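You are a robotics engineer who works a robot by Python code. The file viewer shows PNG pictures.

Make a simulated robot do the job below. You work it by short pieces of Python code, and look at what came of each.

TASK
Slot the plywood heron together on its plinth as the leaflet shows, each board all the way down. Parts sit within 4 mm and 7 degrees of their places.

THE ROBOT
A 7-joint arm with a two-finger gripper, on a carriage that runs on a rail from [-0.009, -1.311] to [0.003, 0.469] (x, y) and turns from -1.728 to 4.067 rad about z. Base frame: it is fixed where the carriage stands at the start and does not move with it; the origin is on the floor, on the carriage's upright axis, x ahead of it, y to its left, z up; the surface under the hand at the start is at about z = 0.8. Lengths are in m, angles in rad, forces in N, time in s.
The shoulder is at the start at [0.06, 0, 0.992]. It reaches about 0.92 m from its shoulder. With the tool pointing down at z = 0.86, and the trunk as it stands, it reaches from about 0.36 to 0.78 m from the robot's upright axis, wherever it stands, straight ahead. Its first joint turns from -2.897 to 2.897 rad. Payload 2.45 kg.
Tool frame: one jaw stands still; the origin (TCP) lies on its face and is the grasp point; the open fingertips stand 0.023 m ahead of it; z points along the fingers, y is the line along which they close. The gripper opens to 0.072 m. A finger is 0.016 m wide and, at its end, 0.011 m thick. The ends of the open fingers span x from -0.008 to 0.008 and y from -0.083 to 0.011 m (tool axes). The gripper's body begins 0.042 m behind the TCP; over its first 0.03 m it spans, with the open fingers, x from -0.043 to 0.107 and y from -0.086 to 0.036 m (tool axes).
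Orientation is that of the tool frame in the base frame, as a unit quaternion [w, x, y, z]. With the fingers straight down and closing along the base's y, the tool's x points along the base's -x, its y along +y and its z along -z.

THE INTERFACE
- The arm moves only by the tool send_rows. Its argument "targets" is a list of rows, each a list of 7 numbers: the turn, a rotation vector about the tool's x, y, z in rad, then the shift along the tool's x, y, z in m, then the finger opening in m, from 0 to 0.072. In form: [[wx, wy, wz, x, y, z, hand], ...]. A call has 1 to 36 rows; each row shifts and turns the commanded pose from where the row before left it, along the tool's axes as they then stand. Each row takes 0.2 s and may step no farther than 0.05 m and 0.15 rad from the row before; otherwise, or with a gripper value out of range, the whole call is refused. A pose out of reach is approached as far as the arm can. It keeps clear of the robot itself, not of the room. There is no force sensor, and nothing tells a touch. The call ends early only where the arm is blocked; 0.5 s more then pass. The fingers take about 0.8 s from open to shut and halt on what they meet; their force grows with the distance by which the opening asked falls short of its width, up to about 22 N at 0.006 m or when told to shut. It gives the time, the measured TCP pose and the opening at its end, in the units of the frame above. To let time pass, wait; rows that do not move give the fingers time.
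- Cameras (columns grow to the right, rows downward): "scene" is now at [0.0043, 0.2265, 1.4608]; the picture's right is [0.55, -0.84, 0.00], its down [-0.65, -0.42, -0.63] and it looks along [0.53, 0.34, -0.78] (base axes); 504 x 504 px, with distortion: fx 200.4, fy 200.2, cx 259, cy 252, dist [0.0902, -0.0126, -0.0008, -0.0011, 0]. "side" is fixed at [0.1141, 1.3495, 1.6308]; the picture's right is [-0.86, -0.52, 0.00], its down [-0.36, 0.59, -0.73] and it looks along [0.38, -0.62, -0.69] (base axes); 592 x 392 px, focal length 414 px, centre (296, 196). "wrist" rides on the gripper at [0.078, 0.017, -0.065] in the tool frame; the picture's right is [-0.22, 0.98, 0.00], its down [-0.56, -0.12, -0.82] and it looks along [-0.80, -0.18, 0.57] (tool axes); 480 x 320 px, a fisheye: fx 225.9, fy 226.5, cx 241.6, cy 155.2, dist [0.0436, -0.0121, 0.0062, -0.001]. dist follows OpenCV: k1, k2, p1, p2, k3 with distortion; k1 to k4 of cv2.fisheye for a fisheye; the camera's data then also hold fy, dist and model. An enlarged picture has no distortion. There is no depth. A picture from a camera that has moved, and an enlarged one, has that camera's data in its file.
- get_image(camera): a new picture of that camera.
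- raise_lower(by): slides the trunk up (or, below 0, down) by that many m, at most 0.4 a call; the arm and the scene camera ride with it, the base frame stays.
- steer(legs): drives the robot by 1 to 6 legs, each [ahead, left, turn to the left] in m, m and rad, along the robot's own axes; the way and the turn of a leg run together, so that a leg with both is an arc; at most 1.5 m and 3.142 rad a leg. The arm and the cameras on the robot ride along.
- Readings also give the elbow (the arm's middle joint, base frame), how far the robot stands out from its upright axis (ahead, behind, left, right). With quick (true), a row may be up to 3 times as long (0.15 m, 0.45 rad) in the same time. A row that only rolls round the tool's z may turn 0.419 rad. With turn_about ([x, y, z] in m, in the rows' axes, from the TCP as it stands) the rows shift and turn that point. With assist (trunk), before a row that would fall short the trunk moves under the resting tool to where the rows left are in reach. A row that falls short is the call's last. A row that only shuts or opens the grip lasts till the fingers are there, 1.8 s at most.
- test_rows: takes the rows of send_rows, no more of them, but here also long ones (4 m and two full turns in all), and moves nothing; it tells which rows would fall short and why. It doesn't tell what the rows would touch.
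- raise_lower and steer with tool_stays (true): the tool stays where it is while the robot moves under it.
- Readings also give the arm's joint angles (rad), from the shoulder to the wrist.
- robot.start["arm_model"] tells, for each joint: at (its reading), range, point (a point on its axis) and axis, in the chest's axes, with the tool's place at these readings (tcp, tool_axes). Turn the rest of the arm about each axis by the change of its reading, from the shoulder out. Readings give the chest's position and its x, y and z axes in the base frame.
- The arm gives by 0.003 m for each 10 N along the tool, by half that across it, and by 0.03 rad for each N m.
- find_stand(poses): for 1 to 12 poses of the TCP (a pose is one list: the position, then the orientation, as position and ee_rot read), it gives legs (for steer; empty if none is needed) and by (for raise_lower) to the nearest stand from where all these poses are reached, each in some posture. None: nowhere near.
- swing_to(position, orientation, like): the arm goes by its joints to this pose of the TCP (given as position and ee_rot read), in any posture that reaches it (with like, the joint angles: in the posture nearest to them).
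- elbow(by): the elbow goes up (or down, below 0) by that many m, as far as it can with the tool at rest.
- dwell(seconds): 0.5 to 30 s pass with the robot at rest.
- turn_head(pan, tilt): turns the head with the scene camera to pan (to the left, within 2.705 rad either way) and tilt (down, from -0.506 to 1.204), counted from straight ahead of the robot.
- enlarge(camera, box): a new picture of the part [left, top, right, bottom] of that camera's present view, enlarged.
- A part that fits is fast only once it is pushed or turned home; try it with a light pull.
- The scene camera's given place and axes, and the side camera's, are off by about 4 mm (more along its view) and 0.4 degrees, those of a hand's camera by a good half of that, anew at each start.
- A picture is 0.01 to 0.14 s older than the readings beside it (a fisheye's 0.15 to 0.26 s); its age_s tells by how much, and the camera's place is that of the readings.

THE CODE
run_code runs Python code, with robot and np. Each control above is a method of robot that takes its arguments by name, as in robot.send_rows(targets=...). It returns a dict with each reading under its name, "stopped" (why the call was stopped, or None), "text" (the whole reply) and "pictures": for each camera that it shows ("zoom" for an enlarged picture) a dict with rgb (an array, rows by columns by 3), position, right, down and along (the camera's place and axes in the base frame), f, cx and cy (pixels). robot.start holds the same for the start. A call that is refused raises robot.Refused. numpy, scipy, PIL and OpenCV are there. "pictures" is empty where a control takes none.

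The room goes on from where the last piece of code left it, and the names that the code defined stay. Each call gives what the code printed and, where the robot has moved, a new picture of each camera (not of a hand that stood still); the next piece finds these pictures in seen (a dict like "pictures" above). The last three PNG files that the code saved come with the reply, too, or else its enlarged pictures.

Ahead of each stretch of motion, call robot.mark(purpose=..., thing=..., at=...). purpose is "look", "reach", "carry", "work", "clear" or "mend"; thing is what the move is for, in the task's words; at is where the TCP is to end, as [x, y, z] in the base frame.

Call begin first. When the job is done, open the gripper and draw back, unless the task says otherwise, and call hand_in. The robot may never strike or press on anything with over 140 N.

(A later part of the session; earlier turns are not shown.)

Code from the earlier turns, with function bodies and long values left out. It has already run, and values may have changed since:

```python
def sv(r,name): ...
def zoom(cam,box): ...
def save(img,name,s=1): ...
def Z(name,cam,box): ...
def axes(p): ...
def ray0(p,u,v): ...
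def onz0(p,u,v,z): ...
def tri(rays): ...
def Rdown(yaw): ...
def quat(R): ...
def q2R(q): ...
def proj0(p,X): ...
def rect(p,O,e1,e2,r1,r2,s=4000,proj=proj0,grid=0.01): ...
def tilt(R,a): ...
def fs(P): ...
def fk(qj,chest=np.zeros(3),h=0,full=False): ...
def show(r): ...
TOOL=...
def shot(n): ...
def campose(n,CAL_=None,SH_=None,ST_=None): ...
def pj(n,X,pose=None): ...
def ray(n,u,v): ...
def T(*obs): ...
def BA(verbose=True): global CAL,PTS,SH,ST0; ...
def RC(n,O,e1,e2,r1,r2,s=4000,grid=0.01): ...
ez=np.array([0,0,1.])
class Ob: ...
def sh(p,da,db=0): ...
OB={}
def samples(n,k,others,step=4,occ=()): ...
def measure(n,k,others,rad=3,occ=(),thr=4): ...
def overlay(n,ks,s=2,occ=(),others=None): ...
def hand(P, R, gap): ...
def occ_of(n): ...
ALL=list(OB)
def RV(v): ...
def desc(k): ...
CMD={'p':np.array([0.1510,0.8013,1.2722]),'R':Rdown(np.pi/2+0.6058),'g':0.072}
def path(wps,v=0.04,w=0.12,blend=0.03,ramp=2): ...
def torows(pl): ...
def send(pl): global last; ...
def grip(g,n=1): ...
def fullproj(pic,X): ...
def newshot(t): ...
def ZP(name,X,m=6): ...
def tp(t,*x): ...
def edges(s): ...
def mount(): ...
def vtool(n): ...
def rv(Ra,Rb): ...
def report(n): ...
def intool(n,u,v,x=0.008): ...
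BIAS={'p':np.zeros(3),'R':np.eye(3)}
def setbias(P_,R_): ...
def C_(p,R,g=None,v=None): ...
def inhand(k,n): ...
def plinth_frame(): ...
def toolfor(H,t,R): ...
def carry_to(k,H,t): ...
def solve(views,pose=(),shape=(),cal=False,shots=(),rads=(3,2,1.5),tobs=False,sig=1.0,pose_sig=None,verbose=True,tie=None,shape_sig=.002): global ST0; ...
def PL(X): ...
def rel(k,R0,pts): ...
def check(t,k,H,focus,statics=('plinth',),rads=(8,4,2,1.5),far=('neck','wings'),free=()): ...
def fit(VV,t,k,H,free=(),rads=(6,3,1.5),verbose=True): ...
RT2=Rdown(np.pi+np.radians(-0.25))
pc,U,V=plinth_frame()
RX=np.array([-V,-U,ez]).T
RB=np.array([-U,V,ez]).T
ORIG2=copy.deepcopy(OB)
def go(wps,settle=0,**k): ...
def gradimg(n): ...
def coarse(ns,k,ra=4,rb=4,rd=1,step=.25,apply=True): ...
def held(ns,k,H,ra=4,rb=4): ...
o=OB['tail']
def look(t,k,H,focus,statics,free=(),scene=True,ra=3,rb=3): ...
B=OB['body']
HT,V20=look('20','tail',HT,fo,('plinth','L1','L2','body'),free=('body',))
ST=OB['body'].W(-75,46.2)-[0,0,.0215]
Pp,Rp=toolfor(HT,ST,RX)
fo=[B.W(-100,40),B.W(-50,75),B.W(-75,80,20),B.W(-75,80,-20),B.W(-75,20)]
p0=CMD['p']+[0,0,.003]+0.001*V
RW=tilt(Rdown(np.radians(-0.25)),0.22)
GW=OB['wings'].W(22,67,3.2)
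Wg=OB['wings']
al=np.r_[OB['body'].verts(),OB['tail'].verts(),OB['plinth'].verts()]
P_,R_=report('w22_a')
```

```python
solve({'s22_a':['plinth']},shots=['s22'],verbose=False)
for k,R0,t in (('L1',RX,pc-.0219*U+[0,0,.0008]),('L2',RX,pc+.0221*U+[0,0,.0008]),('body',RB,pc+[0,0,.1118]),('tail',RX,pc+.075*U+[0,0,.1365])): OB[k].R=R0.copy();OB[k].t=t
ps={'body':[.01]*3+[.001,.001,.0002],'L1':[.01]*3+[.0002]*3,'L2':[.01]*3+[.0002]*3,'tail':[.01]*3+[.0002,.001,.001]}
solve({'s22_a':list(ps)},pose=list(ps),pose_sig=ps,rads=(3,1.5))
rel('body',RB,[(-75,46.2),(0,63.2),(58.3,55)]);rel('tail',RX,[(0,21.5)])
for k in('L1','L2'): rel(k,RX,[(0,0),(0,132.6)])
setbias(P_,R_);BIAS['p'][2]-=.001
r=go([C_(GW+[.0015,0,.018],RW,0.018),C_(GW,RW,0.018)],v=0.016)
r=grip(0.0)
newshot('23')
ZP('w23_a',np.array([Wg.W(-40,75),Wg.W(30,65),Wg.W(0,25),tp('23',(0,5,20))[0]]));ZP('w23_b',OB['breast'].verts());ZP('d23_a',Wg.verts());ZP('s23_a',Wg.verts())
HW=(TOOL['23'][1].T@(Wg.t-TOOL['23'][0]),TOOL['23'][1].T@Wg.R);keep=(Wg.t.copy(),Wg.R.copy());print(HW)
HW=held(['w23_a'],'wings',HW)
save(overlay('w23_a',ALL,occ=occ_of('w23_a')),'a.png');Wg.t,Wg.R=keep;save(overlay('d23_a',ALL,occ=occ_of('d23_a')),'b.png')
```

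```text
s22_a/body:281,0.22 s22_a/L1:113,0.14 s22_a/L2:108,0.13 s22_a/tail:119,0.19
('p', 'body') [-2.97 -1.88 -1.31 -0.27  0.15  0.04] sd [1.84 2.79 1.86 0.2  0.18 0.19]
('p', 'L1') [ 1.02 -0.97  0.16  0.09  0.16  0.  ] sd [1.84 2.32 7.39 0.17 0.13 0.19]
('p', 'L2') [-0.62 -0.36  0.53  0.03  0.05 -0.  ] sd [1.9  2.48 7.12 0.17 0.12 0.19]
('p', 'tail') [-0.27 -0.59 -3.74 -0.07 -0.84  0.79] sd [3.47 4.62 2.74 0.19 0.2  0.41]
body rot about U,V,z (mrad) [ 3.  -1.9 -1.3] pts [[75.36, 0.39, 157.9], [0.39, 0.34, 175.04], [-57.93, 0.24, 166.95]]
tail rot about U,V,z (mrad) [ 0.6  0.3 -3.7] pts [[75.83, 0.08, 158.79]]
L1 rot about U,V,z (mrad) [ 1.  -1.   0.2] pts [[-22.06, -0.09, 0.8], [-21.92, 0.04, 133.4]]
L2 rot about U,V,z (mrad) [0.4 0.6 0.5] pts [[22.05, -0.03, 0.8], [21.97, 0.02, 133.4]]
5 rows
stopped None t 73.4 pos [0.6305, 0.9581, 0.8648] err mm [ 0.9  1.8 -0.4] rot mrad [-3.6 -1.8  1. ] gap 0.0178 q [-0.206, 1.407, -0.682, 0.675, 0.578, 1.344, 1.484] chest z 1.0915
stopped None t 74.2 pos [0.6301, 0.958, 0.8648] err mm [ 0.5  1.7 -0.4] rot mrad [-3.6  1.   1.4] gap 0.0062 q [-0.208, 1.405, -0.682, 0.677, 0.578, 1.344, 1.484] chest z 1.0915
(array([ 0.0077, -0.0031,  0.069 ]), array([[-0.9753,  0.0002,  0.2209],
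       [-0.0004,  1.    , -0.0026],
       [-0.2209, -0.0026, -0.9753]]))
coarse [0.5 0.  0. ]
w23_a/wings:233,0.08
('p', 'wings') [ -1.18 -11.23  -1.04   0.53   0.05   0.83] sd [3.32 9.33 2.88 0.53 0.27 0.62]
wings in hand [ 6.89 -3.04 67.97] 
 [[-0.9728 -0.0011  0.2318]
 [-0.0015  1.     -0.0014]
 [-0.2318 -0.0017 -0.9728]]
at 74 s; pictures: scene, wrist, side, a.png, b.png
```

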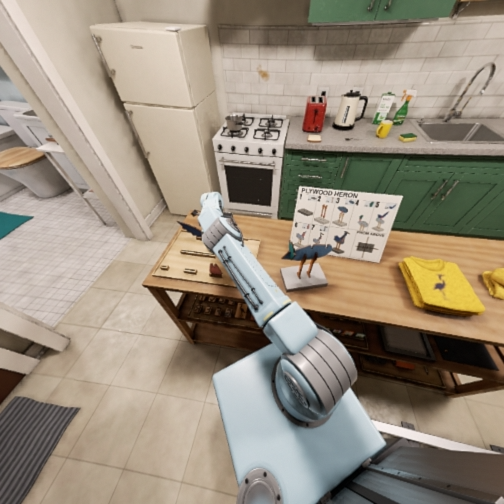

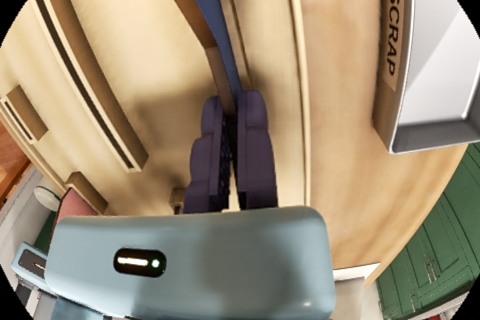

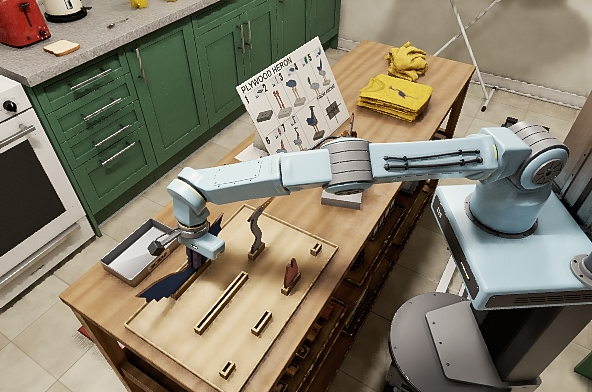

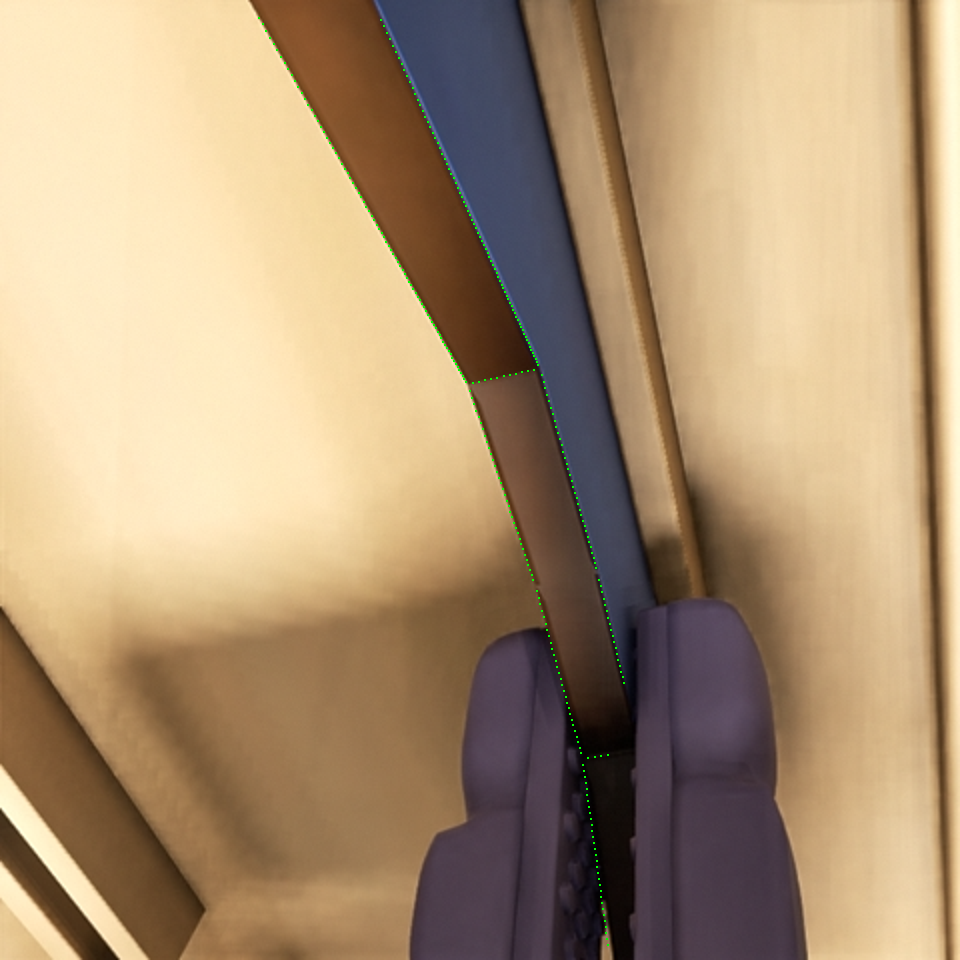

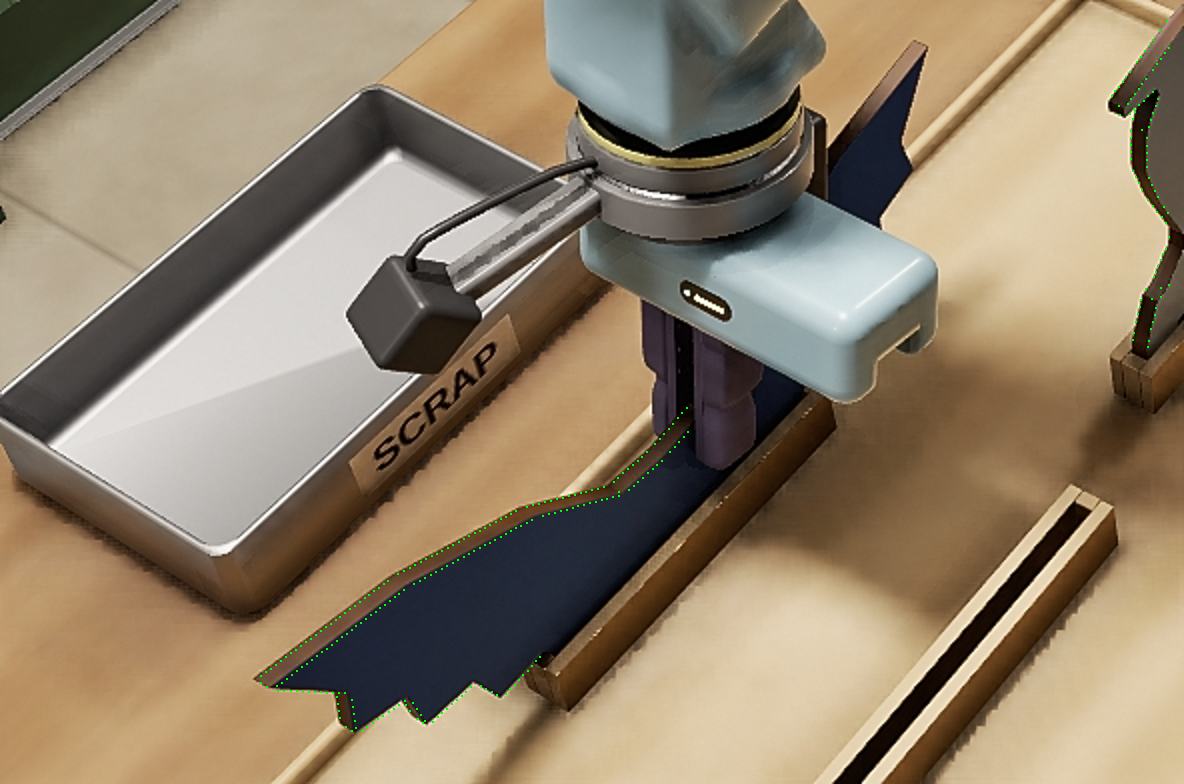

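```python
HW=(np.array([.0077,-.00304,.0688]),TOOL['23'][1].T@Wg.R)
robot.mark(purpose='carry',thing='wings',at=[0.488,0.497,1.045])
r=go([(CMD['p']+[-.0005,0,.027],None,None,.009),(CMD['p']+[-.0005,0,.055],None,None,.018)],ramp=1,blend=0,settle=1)
newshot('24');carry_to('wings',HW,'24');o=Wg;o.zmin=o.t[2]+.027
ZP('w24_a',np.array([Wg.W(-40,75),Wg.W(30,65),Wg.W(0,0),tp('24',(0,5,20))[0]]));ZP('d24_a',o.verts());ZP('s24_a',o.verts());ZP('d24_b',np.array([Wg.W(-60,0),Wg.W(60,0),Wg.W(0,60)]))
print(coarse(['d24_a'],'wings',4,5,2,.5));solve({'d24_a':['wings'],'d24_b':['wings']},pose=['wings'],pose_sig={'wings':[.004,.02,.004]+[.002,.0007,.002]});print(desc('wings'))
save(np.vstack([RC(n,o.W(0,0,-3),o.R[:,0],o.R[:,2],(-.1,.1),(-.005,.07),6000) for n in('s24_a','d24_b')]),'b.png');save(overlay('d24_a',ALL,occ=occ_of('d24_a')),'a.png')
```

```text
7 rows
stopped None t 75.9 pos [0.6314, 0.9591, 0.9197] err mm [ 2.3  2.8 -0.5] rot mrad [-5.2 -0.5  2.6] gap 0.0062 q [-0.227, 1.337, -0.749, 0.693, 0.565, 1.443, 1.454] chest z 1.0923
[-0.5 -1.5  2. ]
d24_a/wings:175,0.09 d24_b/wings:227,0.13
('p', 'wings') [-4.39  0.09  1.38  0.11 -0.07 -0.35] sd [1.87 2.17 1.73 0.36 0.47 0.71]
wings t=[0.6268 0.9821 0.8559] yaw(normal)=-0.10 up=[0.0021 0.0016 1.    ]
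at 76 s; pictures: scene, wrist, side, b.png, a.png
```

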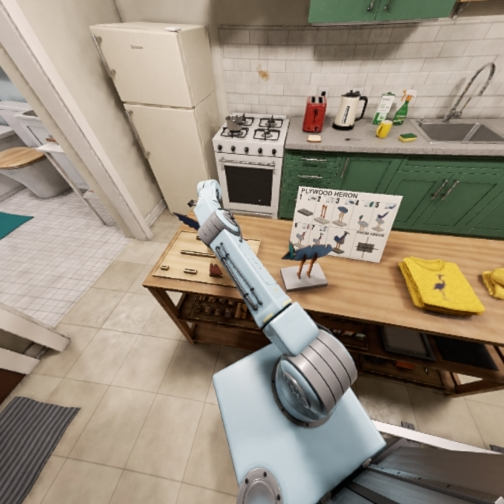

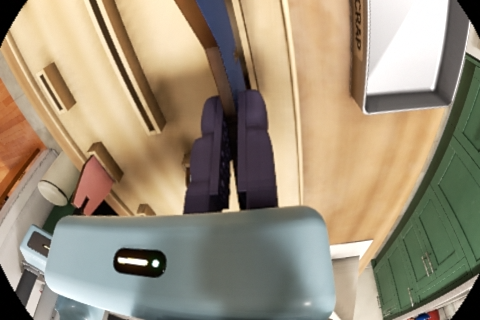

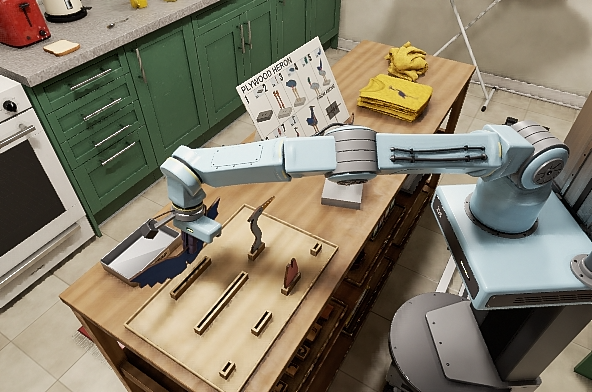

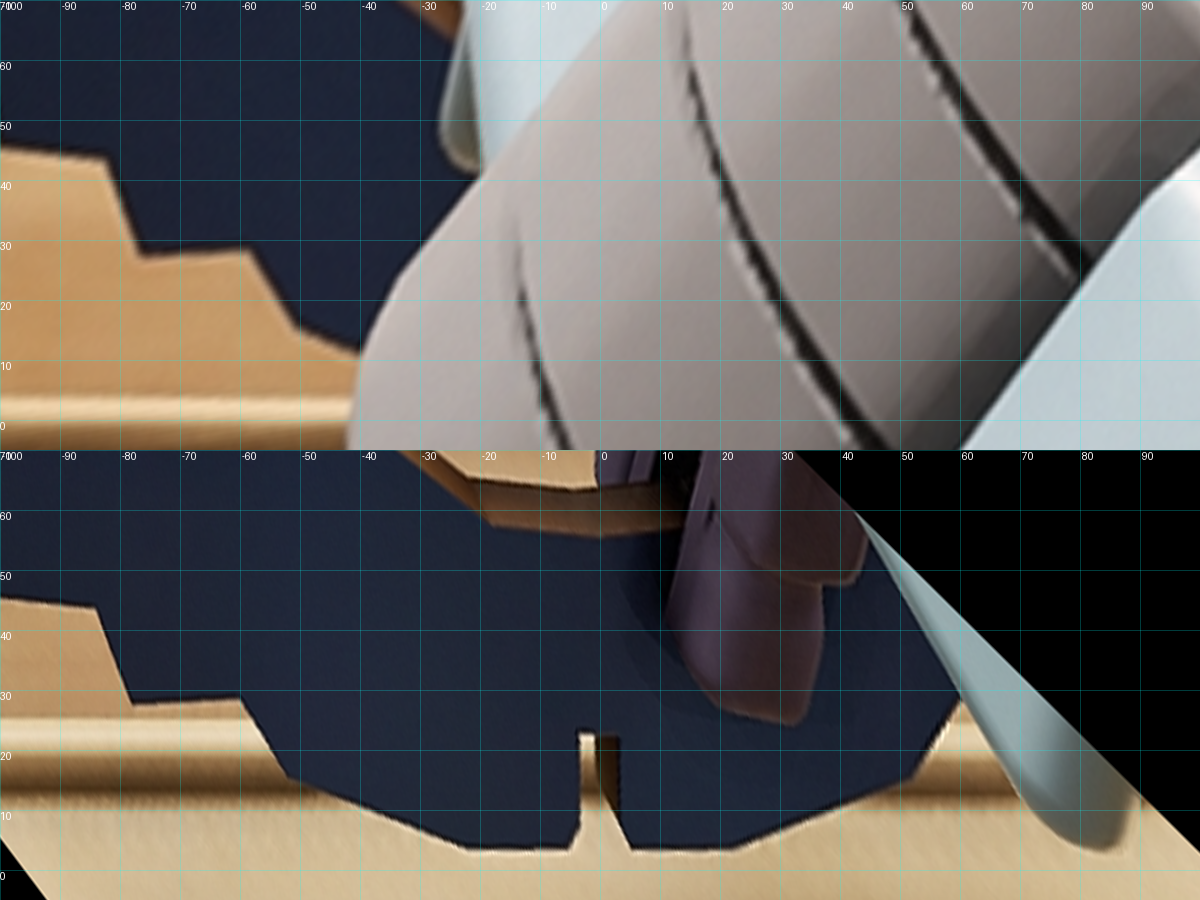

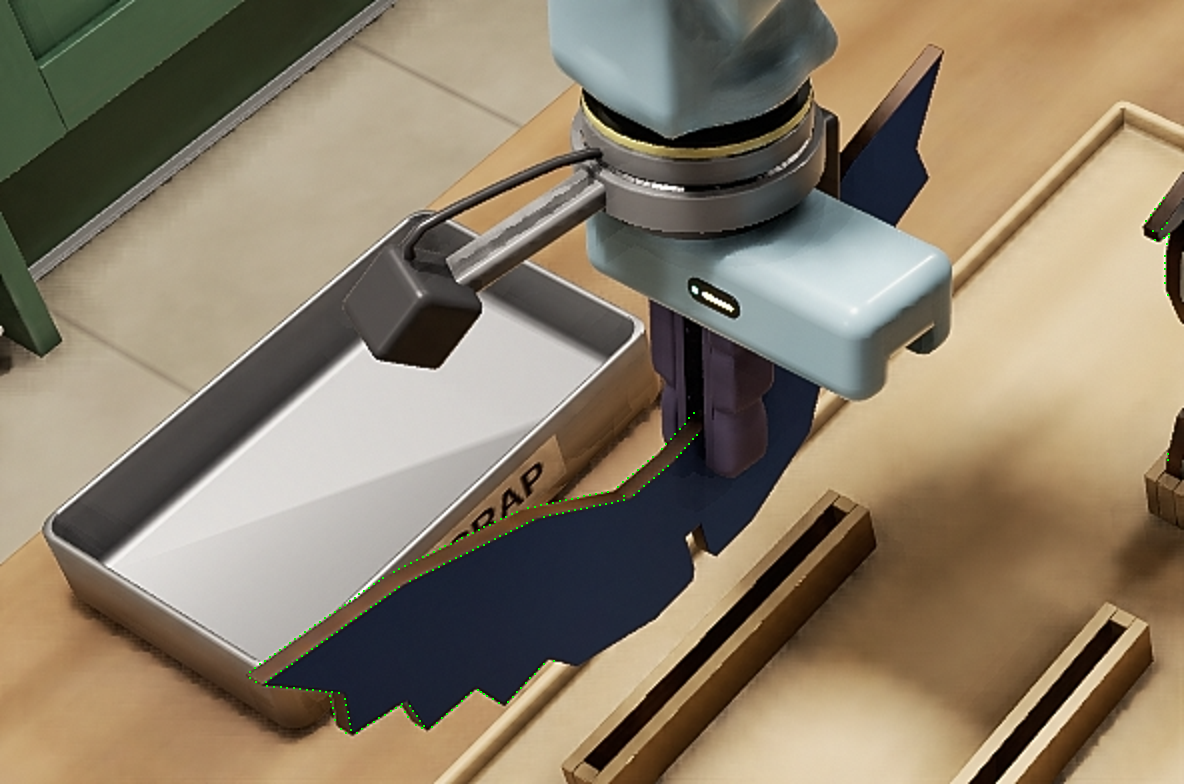

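```python
o=Wg;o.v=np.r_[o.v[:12],np.array([(52,15.5),(22,3.4),(5.4,3.4),(3.3,7.5),(3.3,22.7)])/1000];o.zmin=None
solve({'d24_a':['wings'],'d24_b':['wings']},pose=['wings'],shape=['wings'],shape_sig={'wings':np.r_[np.full((12,2),.0002),np.full((5,2),.0007)]},pose_sig={'wings':[.004]*3+[.001]*3},rads=(2,1.5),verbose=False);print(np.round(o.v*1000,1).tolist())
HW=held(['w24_a'],'wings',HW,2,2)
HW=(np.array([.0077,-.00304,.0686]),TOOL['23'][1].T@ORIG2['wings'].R)
RXw=np.array([V,U,ez]).T
SW=OB['body'].W(0.1,63.2)-[0,0,o.v[-1,1]]
Pp,Rp=toolfor(HW,SW,RXw);print(Pp,Rp)
BIAS['p']=np.array([.001,.0003,-.0003]);BIAS['R']=RV([-.002,-.002,.002])
robot.mark(purpose='carry',thing='wings',at=[float(x) for x in Pp])
r=go([([0.61,0.95,1.0],None),([0.565,0.89,1.09],None),C_([0.49,0.62,1.145],Rp),C_(Pp+[0,0,.1],Rp),C_(Pp+[0,0,.046],Rp,None,0.018)],v=0.045,w=0.13,blend=0.03,settle=1)
fo=[B.W(-35,75),B.W(35,75),B.W(0,120,20),B.W(0,120,-30),B.W(0,55)]
HW2,V25=look('25','wings',HW,fo,('plinth','L1','L2','body','tail'),free=('body','tail'),scene=False)
rel('wings',RXw,[(0,3.4),(0,22.7)]);rel('body',RB,[(0.1,84),(0.1,63.2)])
for n in ('w25_c','d25_b','s25_a'): save(overlay(n,ALL,occ=occ_of(n)),n+'.png')
```

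```text
[[0.0, 55.4], [18.0, 57.3], [48.1, 81.4], [92.1, 101.5], [138.2, 111.6], [119.2, 84.6], [122.2, 68.6], [104.2, 62.6], [102.1, 45.6], [84.1, 43.5], [78.1, 27.6], [60.2, 28.5], [51.9, 15.3], [22.0, 3.4], [5.4, 3.4], [3.3, 7.4], [3.4, 22.6]]
coarse [ 0.5  -0.25 -1.  ]
w24_a/wings:298,0.09
('p', 'wings') [-2.5  -4.45 -0.49  0.18  0.1   1.14] sd [1.39 5.16 2.06 0.33 0.09 0.48]
wings in hand [ 7.07 -3.19 68.52] 
 [[-0.9743 -0.0008  0.2252]
 [-0.0009  1.     -0.0001]
 [-0.2252 -0.0003 -0.9743]]
[0.4868 0.4979 1.0433] [[-0.9202 -0.3318 -0.2075]
 [-0.3231  0.9433 -0.0757]
 [ 0.2209 -0.0026 -0.9753]]
28 rows
stopped None t 81.7 pos [0.4869, 0.4989, 1.0903] err mm [1.1 1.3 0.7] rot mrad [-8.  -1.5  4.6] gap 0.0062 q [0.257, 0.449, -0.428, 1.852, -0.258, 1.279, -0.81] chest z 1.0923
coarse [ 0.75 -0.25 -1.25]
w25_a/wings:400,0.09 w25_c/wings:325,0.09
('p', 'wings') [-2.82 -0.11 -0.21 -0.38  0.16  1.47] sd [0.66 1.97 0.91 0.13 0.04 0.24]
wings in hand [ 7.39 -3.13 68.3 ] 
 [[-0.9753 -0.0006  0.221 ]
 [-0.0006  1.      0.0002]
 [-0.221   0.0001 -0.9753]]
w25_a/wings:400,0.11 w25_a/plinth:61,0.15 w25_a/L1:23,0.21 w25_a/L2:91,0.23 w25_a/body:267,0.13 w25_b/wings:330,0.09 w25_b/plinth:76,0.17 w25_b/L1:16,0.22 w25_b/L2:69,0.17 w25_b/body:247,0.14 w25_c/wings:326,0.08 w25_c/plinth:60,0.10 w25_c/L1:18,0.22 w25_c/L2:59,0.21 w25_c/body:251,0.12 d25_a/plinth:242,0.11 d25_a/L1:51,0.49 d25_a/L2:114,0.32 d25_a/body:53,0.42 d25_a/tail:31,0.17 d25_b/wings:383,0.24 d25_b/L1:41,0.42 d25_b/body:56,0.22 d25_b/tail:97,0.20 d25_c/wings:314,0.29 d25_c/L1:66,0.46 d25_c/body:102,0.30 d25_c/tail:174,0.27
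('s', 'w25') [-0.64 -0.81 -1.33 -1.58  0.09  0.8 ] sd [0.32 0.5  0.49 0.1  0.08 0.13]
('p', 'wings') [ 0.4   0.11 -0.42 -0.07 -0.02 -0.29] sd [0.66 0.6  0.92 0.05 0.06 0.06]
('p', 'body') [ 2.16  2.14  1.34 -0.04 -0.1   0.33] sd [0.56 2.01 0.56 0.16 0.04 0.14]
('p', 'tail') [-8.48 -0.38  1.03  0.04 -0.77  0.31] sd [3.74 1.96 3.83 0.12 0.68 0.55]
vision TCP [0.4875 0.497  1.0902] vs reading [ 0.6 -1.9 -0.1] [ 1.1 -1.6 -2.7] vs cmd [ 1.6 -0.6  0.6] [-6.9 -3.1  1.9]
wings in hand [ 7.35 -3.14 68.43] 
 [[-0.9754 -0.0008  0.2206]
 [-0.0008  1.     -0.0002]
 [-0.2206 -0.0004 -0.9754]]
wings rot about U,V,z (mrad) [ 0.9 -7.4 -0.6] pts [[-1.14, 0.99, 202.89], [-1.0, 1.0, 222.19]]
body rot about U,V,z (mrad) [0.8 0.3 0. ] pts [[0.18, 0.12, 196.17], [0.19, 0.11, 175.37]]
at 82 s; pictures: scene, wrist, side, w25_c.png, d25_b.png, s25_a.png
```

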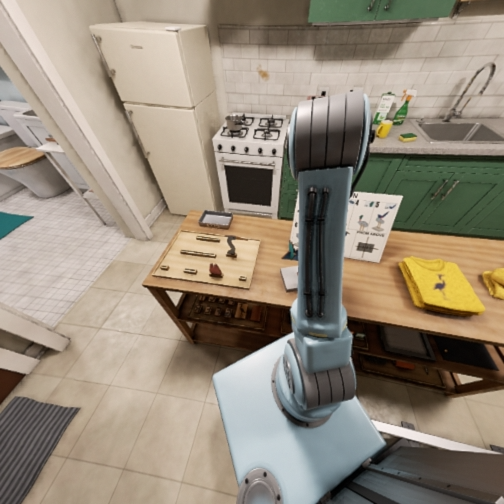

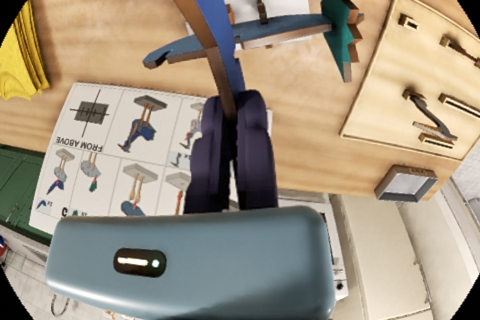

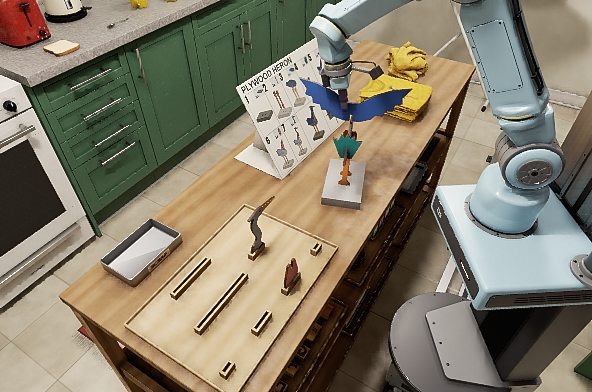

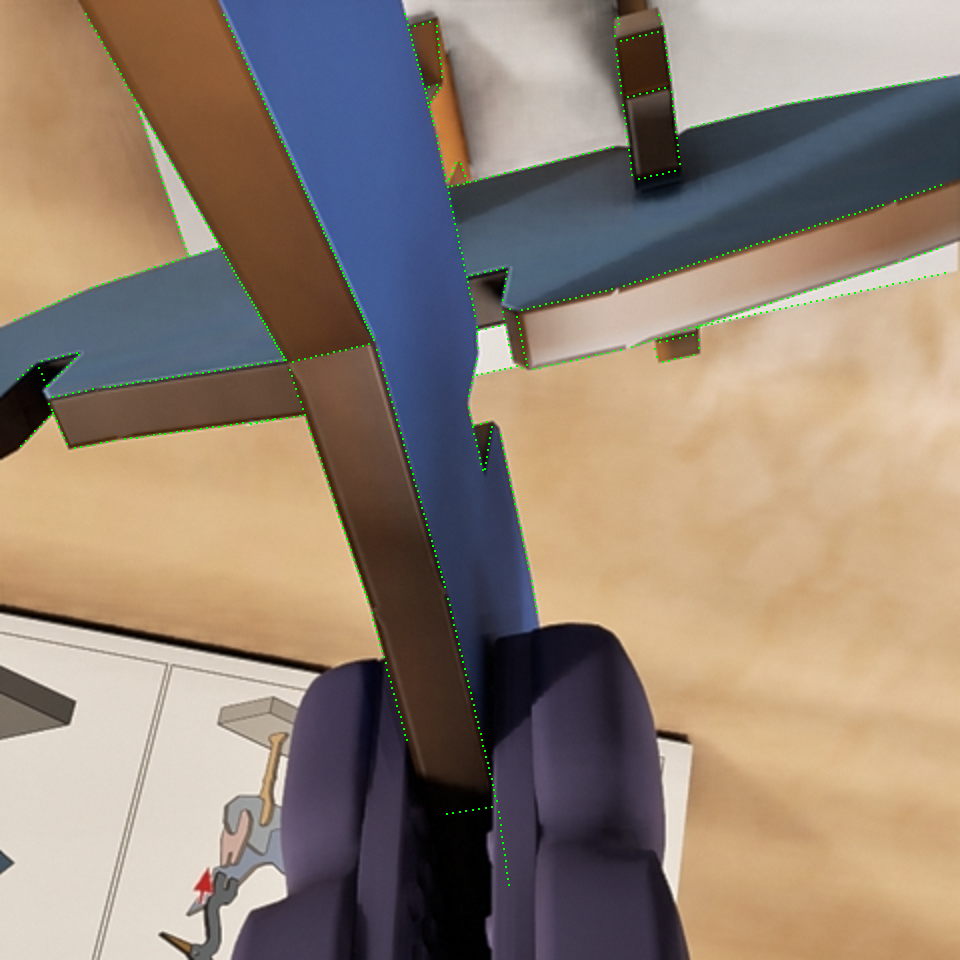

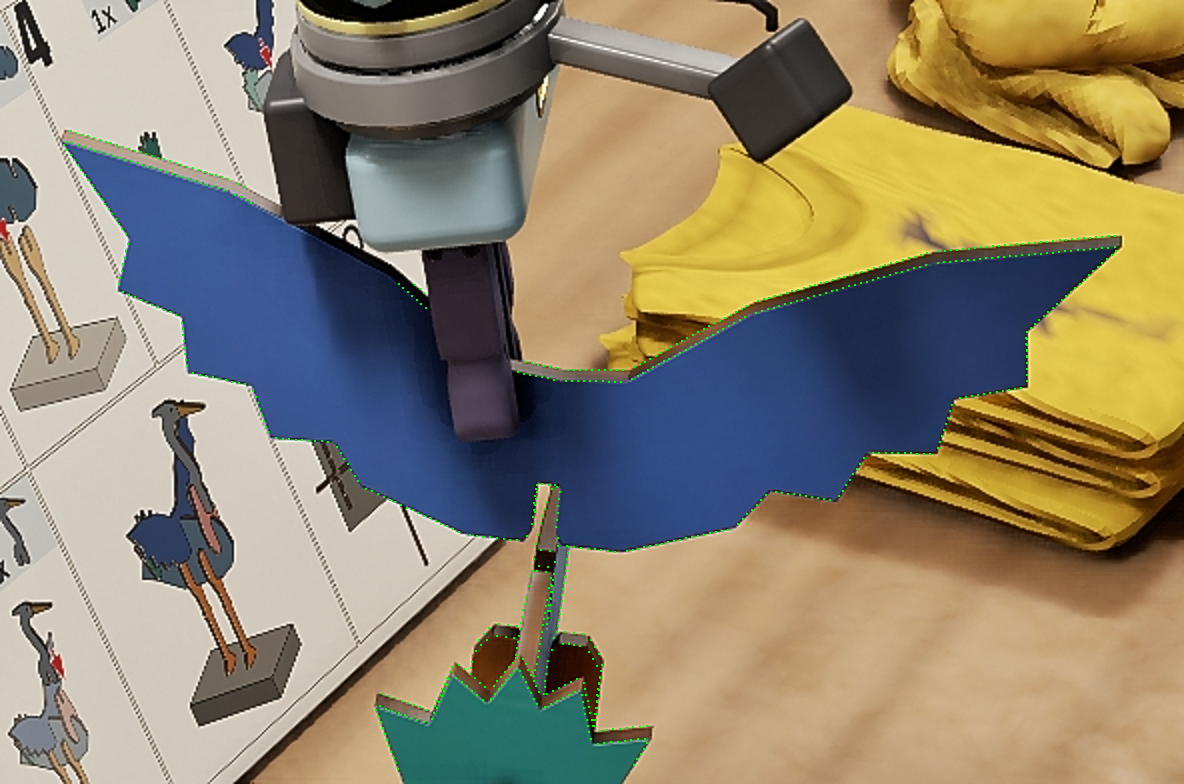

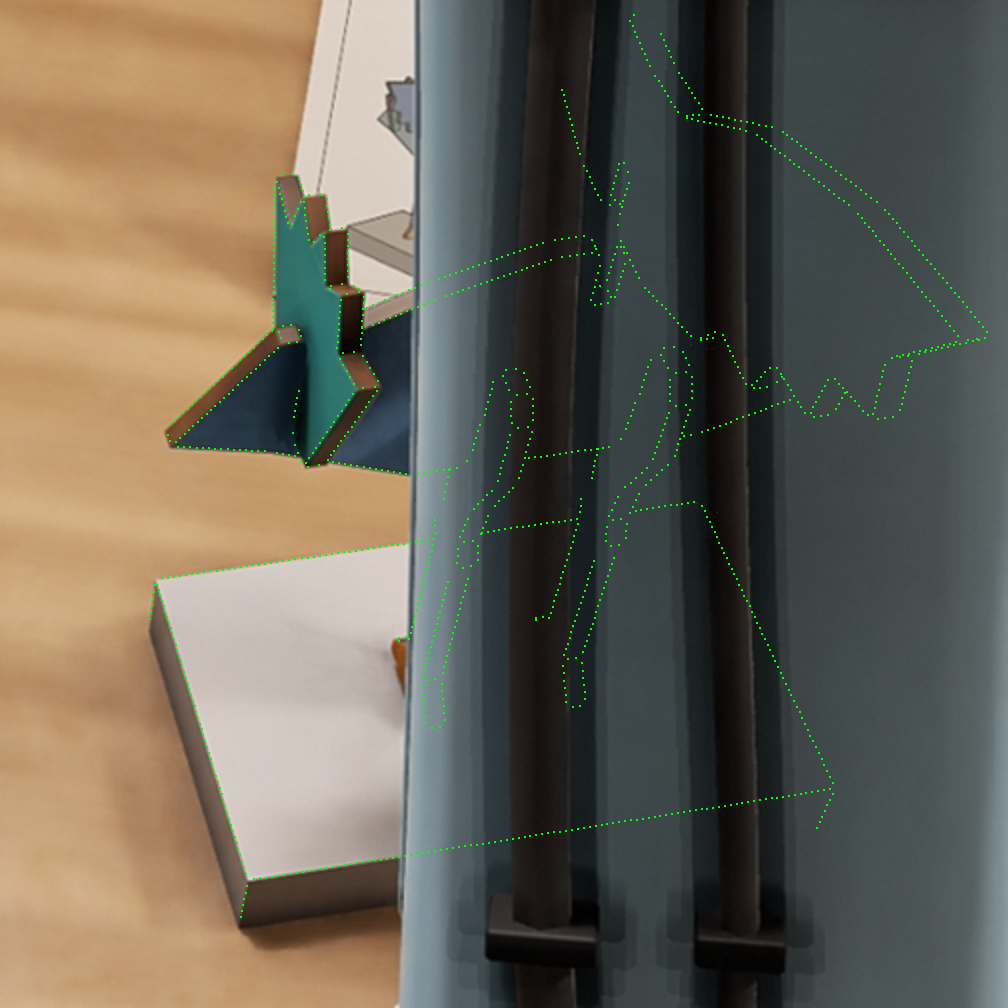

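```python
HW=HW2;P_,R_=vtool('w25_a');setbias(P_,R_)
SW=OB['body'].W(0.1,63.2)-[0,0,.0226]
Pp,Rp=toolfor(HW,SW,RXw)
robot.mark(purpose='work',thing='wings',at=[float(x) for x in Pp])
r=go([C_(Pp+[0,0,.042],Rp,None,0.005),C_(Pp+[0,0,.016],Rp,None,0.0075),C_(Pp-.0002*V,Rp,None,.006),C_(Pp+[0,0,-.0025]-.0006*V,Rp,None,.003)],ramp=0,blend=0,settle=1)
fo=[B.W(-35,75),B.W(35,75),B.W(0,100,20),B.W(0,100,-30),B.W(0,40)]
HWb,V26=look('26','wings',HW,fo,('plinth','L1','L2','body','tail'),free=('body','tail','L1','L2'),scene=False)
rel('wings',RXw,[(0,3.4),(0,22.6)]);rel('body',RB,[(0.1,63.2),(-22,21.5),(22,21.5)])
for k in('L1','L2'): rel(k,RX,[(0,0),(0,132.6)])
for n in ('w26_c','d26_b'): save(overlay(n,ALL,occ=occ_of(n)),n+'.png')
```

```text
9 rows
stopped None t 83.5 pos [0.486, 0.4988, 1.0435] err mm [1.9 0.9 3.1] rot mrad [-7.6 -2.1  0.8] gap 0.0062 q [0.257, 0.522, -0.433, 1.911, -0.155, 1.133, -0.801] chest z 1.0928
coarse [ 0.25 -0.25 -1.  ]
w26_a/wings:290,0.10 w26_c/wings:275,0.10
('p', 'wings') [-0.27 -2.37  0.99 -0.17  0.29  1.36] sd [0.83 5.2  1.64 0.31 0.06 0.33]
wings in hand [ 7.36 -3.1  68.06] 
 [[-0.9748  0.0001  0.2229]
 [ 0.0002  1.      0.0001]
 [-0.2229  0.0001 -0.9748]]
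w26_a/wings:289,0.10 w26_a/plinth:42,0.04 w26_a/L1:44,0.21 w26_a/L2:75,0.17 w26_a/body:288,0.10 w26_b/wings:256,0.12 w26_b/plinth:61,0.07 w26_b/L1:33,0.15 w26_b/L2:62,0.21 w26_b/body:295,0.14 w26_c/wings:269,0.12 w26_c/plinth:36,0.04 w26_c/L1:44,0.21 w26_c/L2:63,0.14 w26_c/body:290,0.12 d26_a/plinth:242,0.11 d26_a/L1:48,0.29 d26_a/L2:114,0.35 d26_a/body:54,0.48 d26_a/tail:36,0.19 d26_b/wings:358,0.25 d26_b/L1:10,0.13 d26_b/body:72,0.29 d26_b/tail:132,0.19 d26_c/wings:355,0.26 d26_c/L1:14,0.30 d26_c/body:107,0.32 d26_c/tail:196,0.24
('s', 'w26') [-0.46  0.53 -0.55  0.25 -0.39  0.69] sd [0.85 0.76 0.61 0.26 0.12 0.2 ]
('p', 'wings') [-5.81  1.15 -3.04 -0.6   1.36  0.23] sd [0.9  0.72 1.12 0.06 0.18 0.14]
('p', 'body') [ 0.21  0.1  -1.46 -1.27 -0.34 -0.06] sd [1.   1.42 0.6  0.2  0.08 0.17]
('p', 'tail') [-1.53  2.01 -2.01  0.25 -1.36 -0.05] sd [3.66 1.58 3.59 0.09 0.66 0.53]
('p', 'L1') [ 5.57  1.01  1.22  0.31 -0.33 -0.09] sd [3.22 1.04 7.53 0.12 0.62 0.49]
('p', 'L2') [ 7.75 -0.14 -0.56  0.13 -0.3   0.14] sd [1.25 0.88 5.79 0.09 0.2  0.22]
vision TCP [0.4853 0.4986 1.043 ] vs reading [-0.7 -0.2 -0.5] [ 2.  -0.5  0.6] vs cmd [1.2 0.7 2.6] [-5.6 -2.5  1.4]
wings in hand [ 7.4  -3.13 68.32] 
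 [[-0.9754 -0.0002  0.2205]
 [-0.0003  1.     -0.0003]
 [-0.2205 -0.0003 -0.9754]]
wings rot about U,V,z (mrad) [0.2 1.5 0.1] pts [[1.6, -0.47, 155.71], [1.57, -0.47, 174.91]]
body rot about U,V,z (mrad) [ 0.6  0.3 -1.4] pts [[1.46, -0.25, 175.31], [23.57, -0.24, 133.62], [-20.43, -0.3, 133.6]]
L1 rot about U,V,z (mrad) [-0.  -6.6  1.4] pts [[-21.72, -0.4, 0.72], [-20.85, -0.4, 133.31]]
L2 rot about U,V,z (mrad) [ 0.5 -7.1 -0. ] pts [[22.35, -0.16, 0.94], [23.29, -0.09, 133.54]]
at 84 s; pictures: scene, wrist, side, w26_c.png, d26_b.png
```

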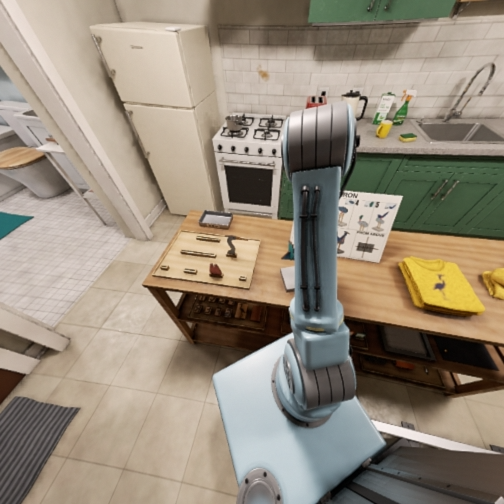

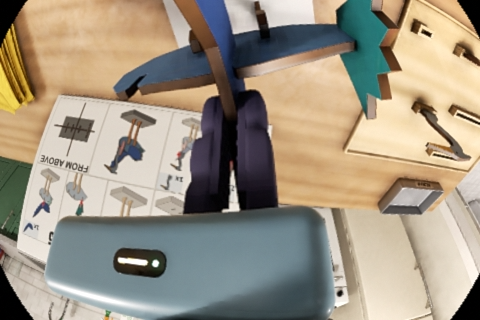

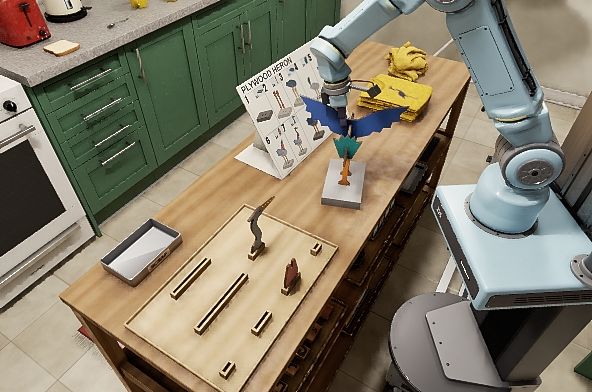

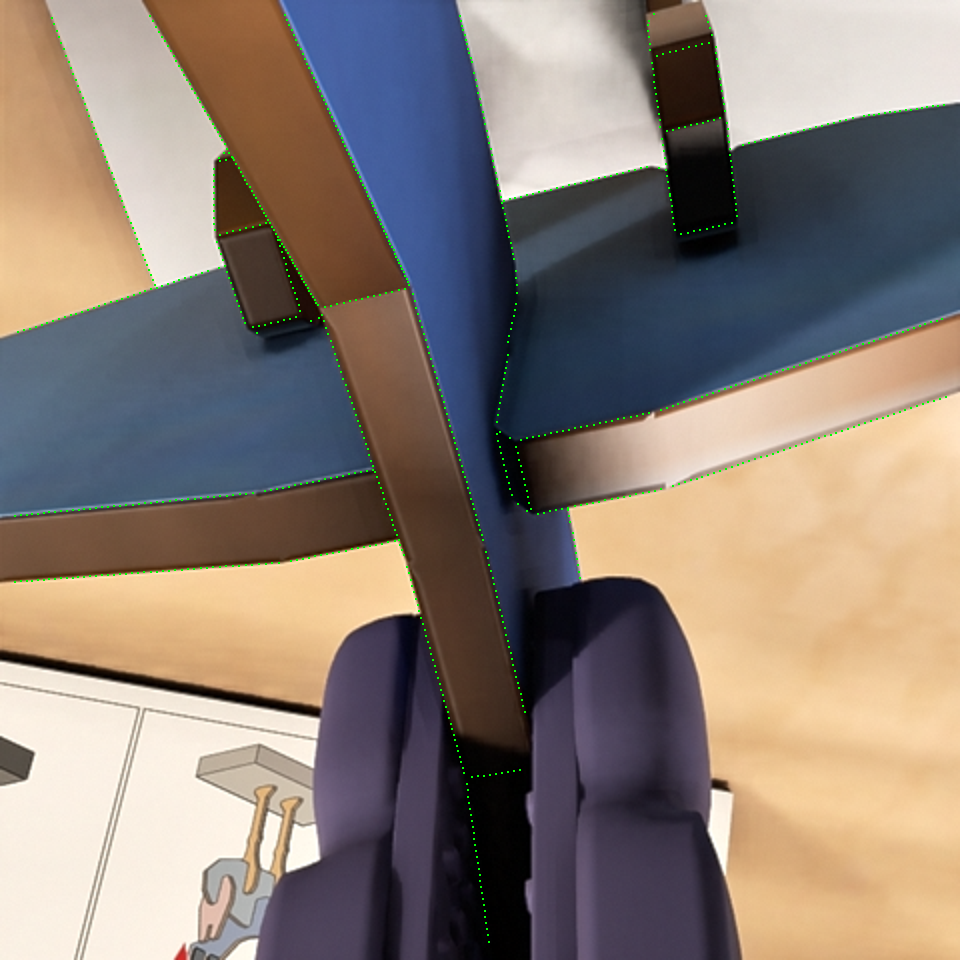

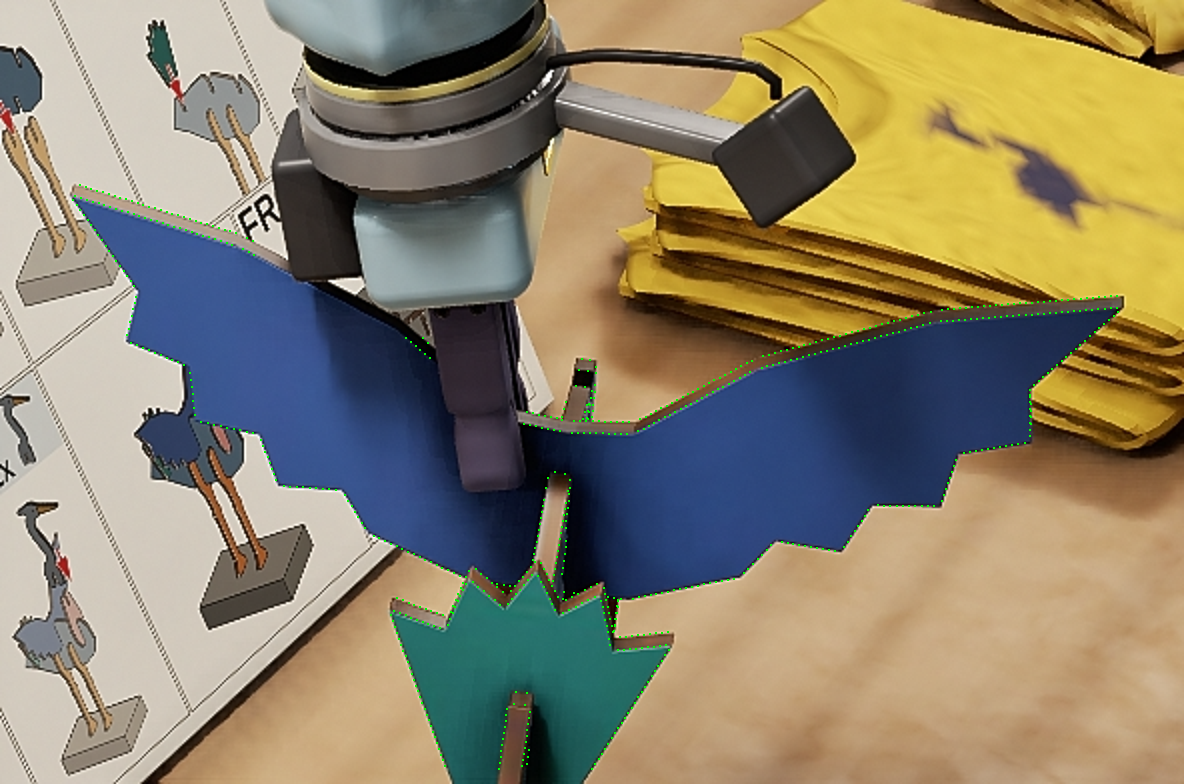

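```python
robot.mark(purpose='clear',thing='wings',at=[0.485,0.5,1.11])
p0=CMD['p']+[0,0,.003]+0.001*V-.0012*U
r=send([(p0,CMD['R'],0.0)]);r=grip(0.016)
BIAS['p']=np.array([0,0,-.0005]);BIAS['R']=RV([-.001,.001,0])
Br=OB['breast'];GR=Br.W(0,77,-3.2);print(GR)
robot.mark(purpose='reach',thing='breast',at=[float(x) for x in GR])
r=go([(p0+0.003*U+[0,0,.01],None,0.016,0.01),(p0+0.003*U+[0,0,.075],None,0.016,0.03),C_([0.425,0.74,1.10],RT2,0.022),C_(GR+[-0.004,0,.11],RT2,0.022),C_(GR+[-0.004,0,.052],RT2,0.022,.02)],v=0.045,w=0.13,blend=0.025,settle=1)
newshot('27')
ZP('w27_a',Br.verts());ZP('w27_b',OB['neck'].verts())
al=np.r_[OB['body'].verts(),OB['wings'].verts(),OB['plinth'].verts()]
ZP('s27_a',al);ZP('d27_a',al)
solve({'w27_a':['breast'],'w27_b':['neck']},shots=['w27'],rads=(14,10,6,3,1.5))
P_,R_=report('w27_a');print('face in tool',[R_.T@(Br.W(a,b,-3)-P_)*1000 for a,b in((0,91),(25,41),(-25,41))])
for n in ('w27_a','s27_a','d27_a'): save(overlay(n,ALL,occ=occ_of(n)),n+'.png')
```

```text
stopped None t 84.3 pos [0.4865, 0.499, 1.0449] err mm [1.1 1.9 1.5] rot mrad [-5.6 -1.7  0.6] gap 0.0062 q [0.258, 0.52, -0.433, 1.909, -0.157, 1.136, -0.803] chest z 1.0926
stopped None t 84.8 pos [0.4863, 0.4989, 1.045] err mm [0.9 1.8 1.6] rot mrad [-7.3 -4.   0.8] gap 0.0162 q [0.258, 0.518, -0.433, 1.909, -0.157, 1.136, -0.803] chest z 1.0927
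[0.4126 0.8715 0.8769]
23 rows
stopped None t 89.6 pos [0.411, 0.8722, 0.9305] err mm [2.4 0.7 1.1] rot mrad [-2.4  2.4 -1.3] gap 0.0219 q [-0.225, 0.757, -0.035, 1.805, -0.133, 0.675, -0.969] chest z 1.0928
w27_a/breast:262,0.20 w27_b/neck:228,0.22
('s', 'w27') [ 0.04 -0.4   0.86  0.01 -0.37 -1.14] sd [1.1  0.84 0.63 0.12 0.14 0.15]
vision TCP [0.4094 0.872  0.929 ] vs reading [-1.6 -0.2 -1.5] [ 0.8 -0.5 -2. ] vs cmd [ 0.7  0.6 -0.5] [-1.6  1.9 -3.3]
face in tool [array([ 0.5022, -3.5015, 38.0326]), array([25.5015, -3.6369, 88.0328]), array([-24.4981,  -3.4562,  88.0325])]
at 90 s; pictures: scene, wrist, side, w27_a.png, s27_a.png, d27_a.png
```

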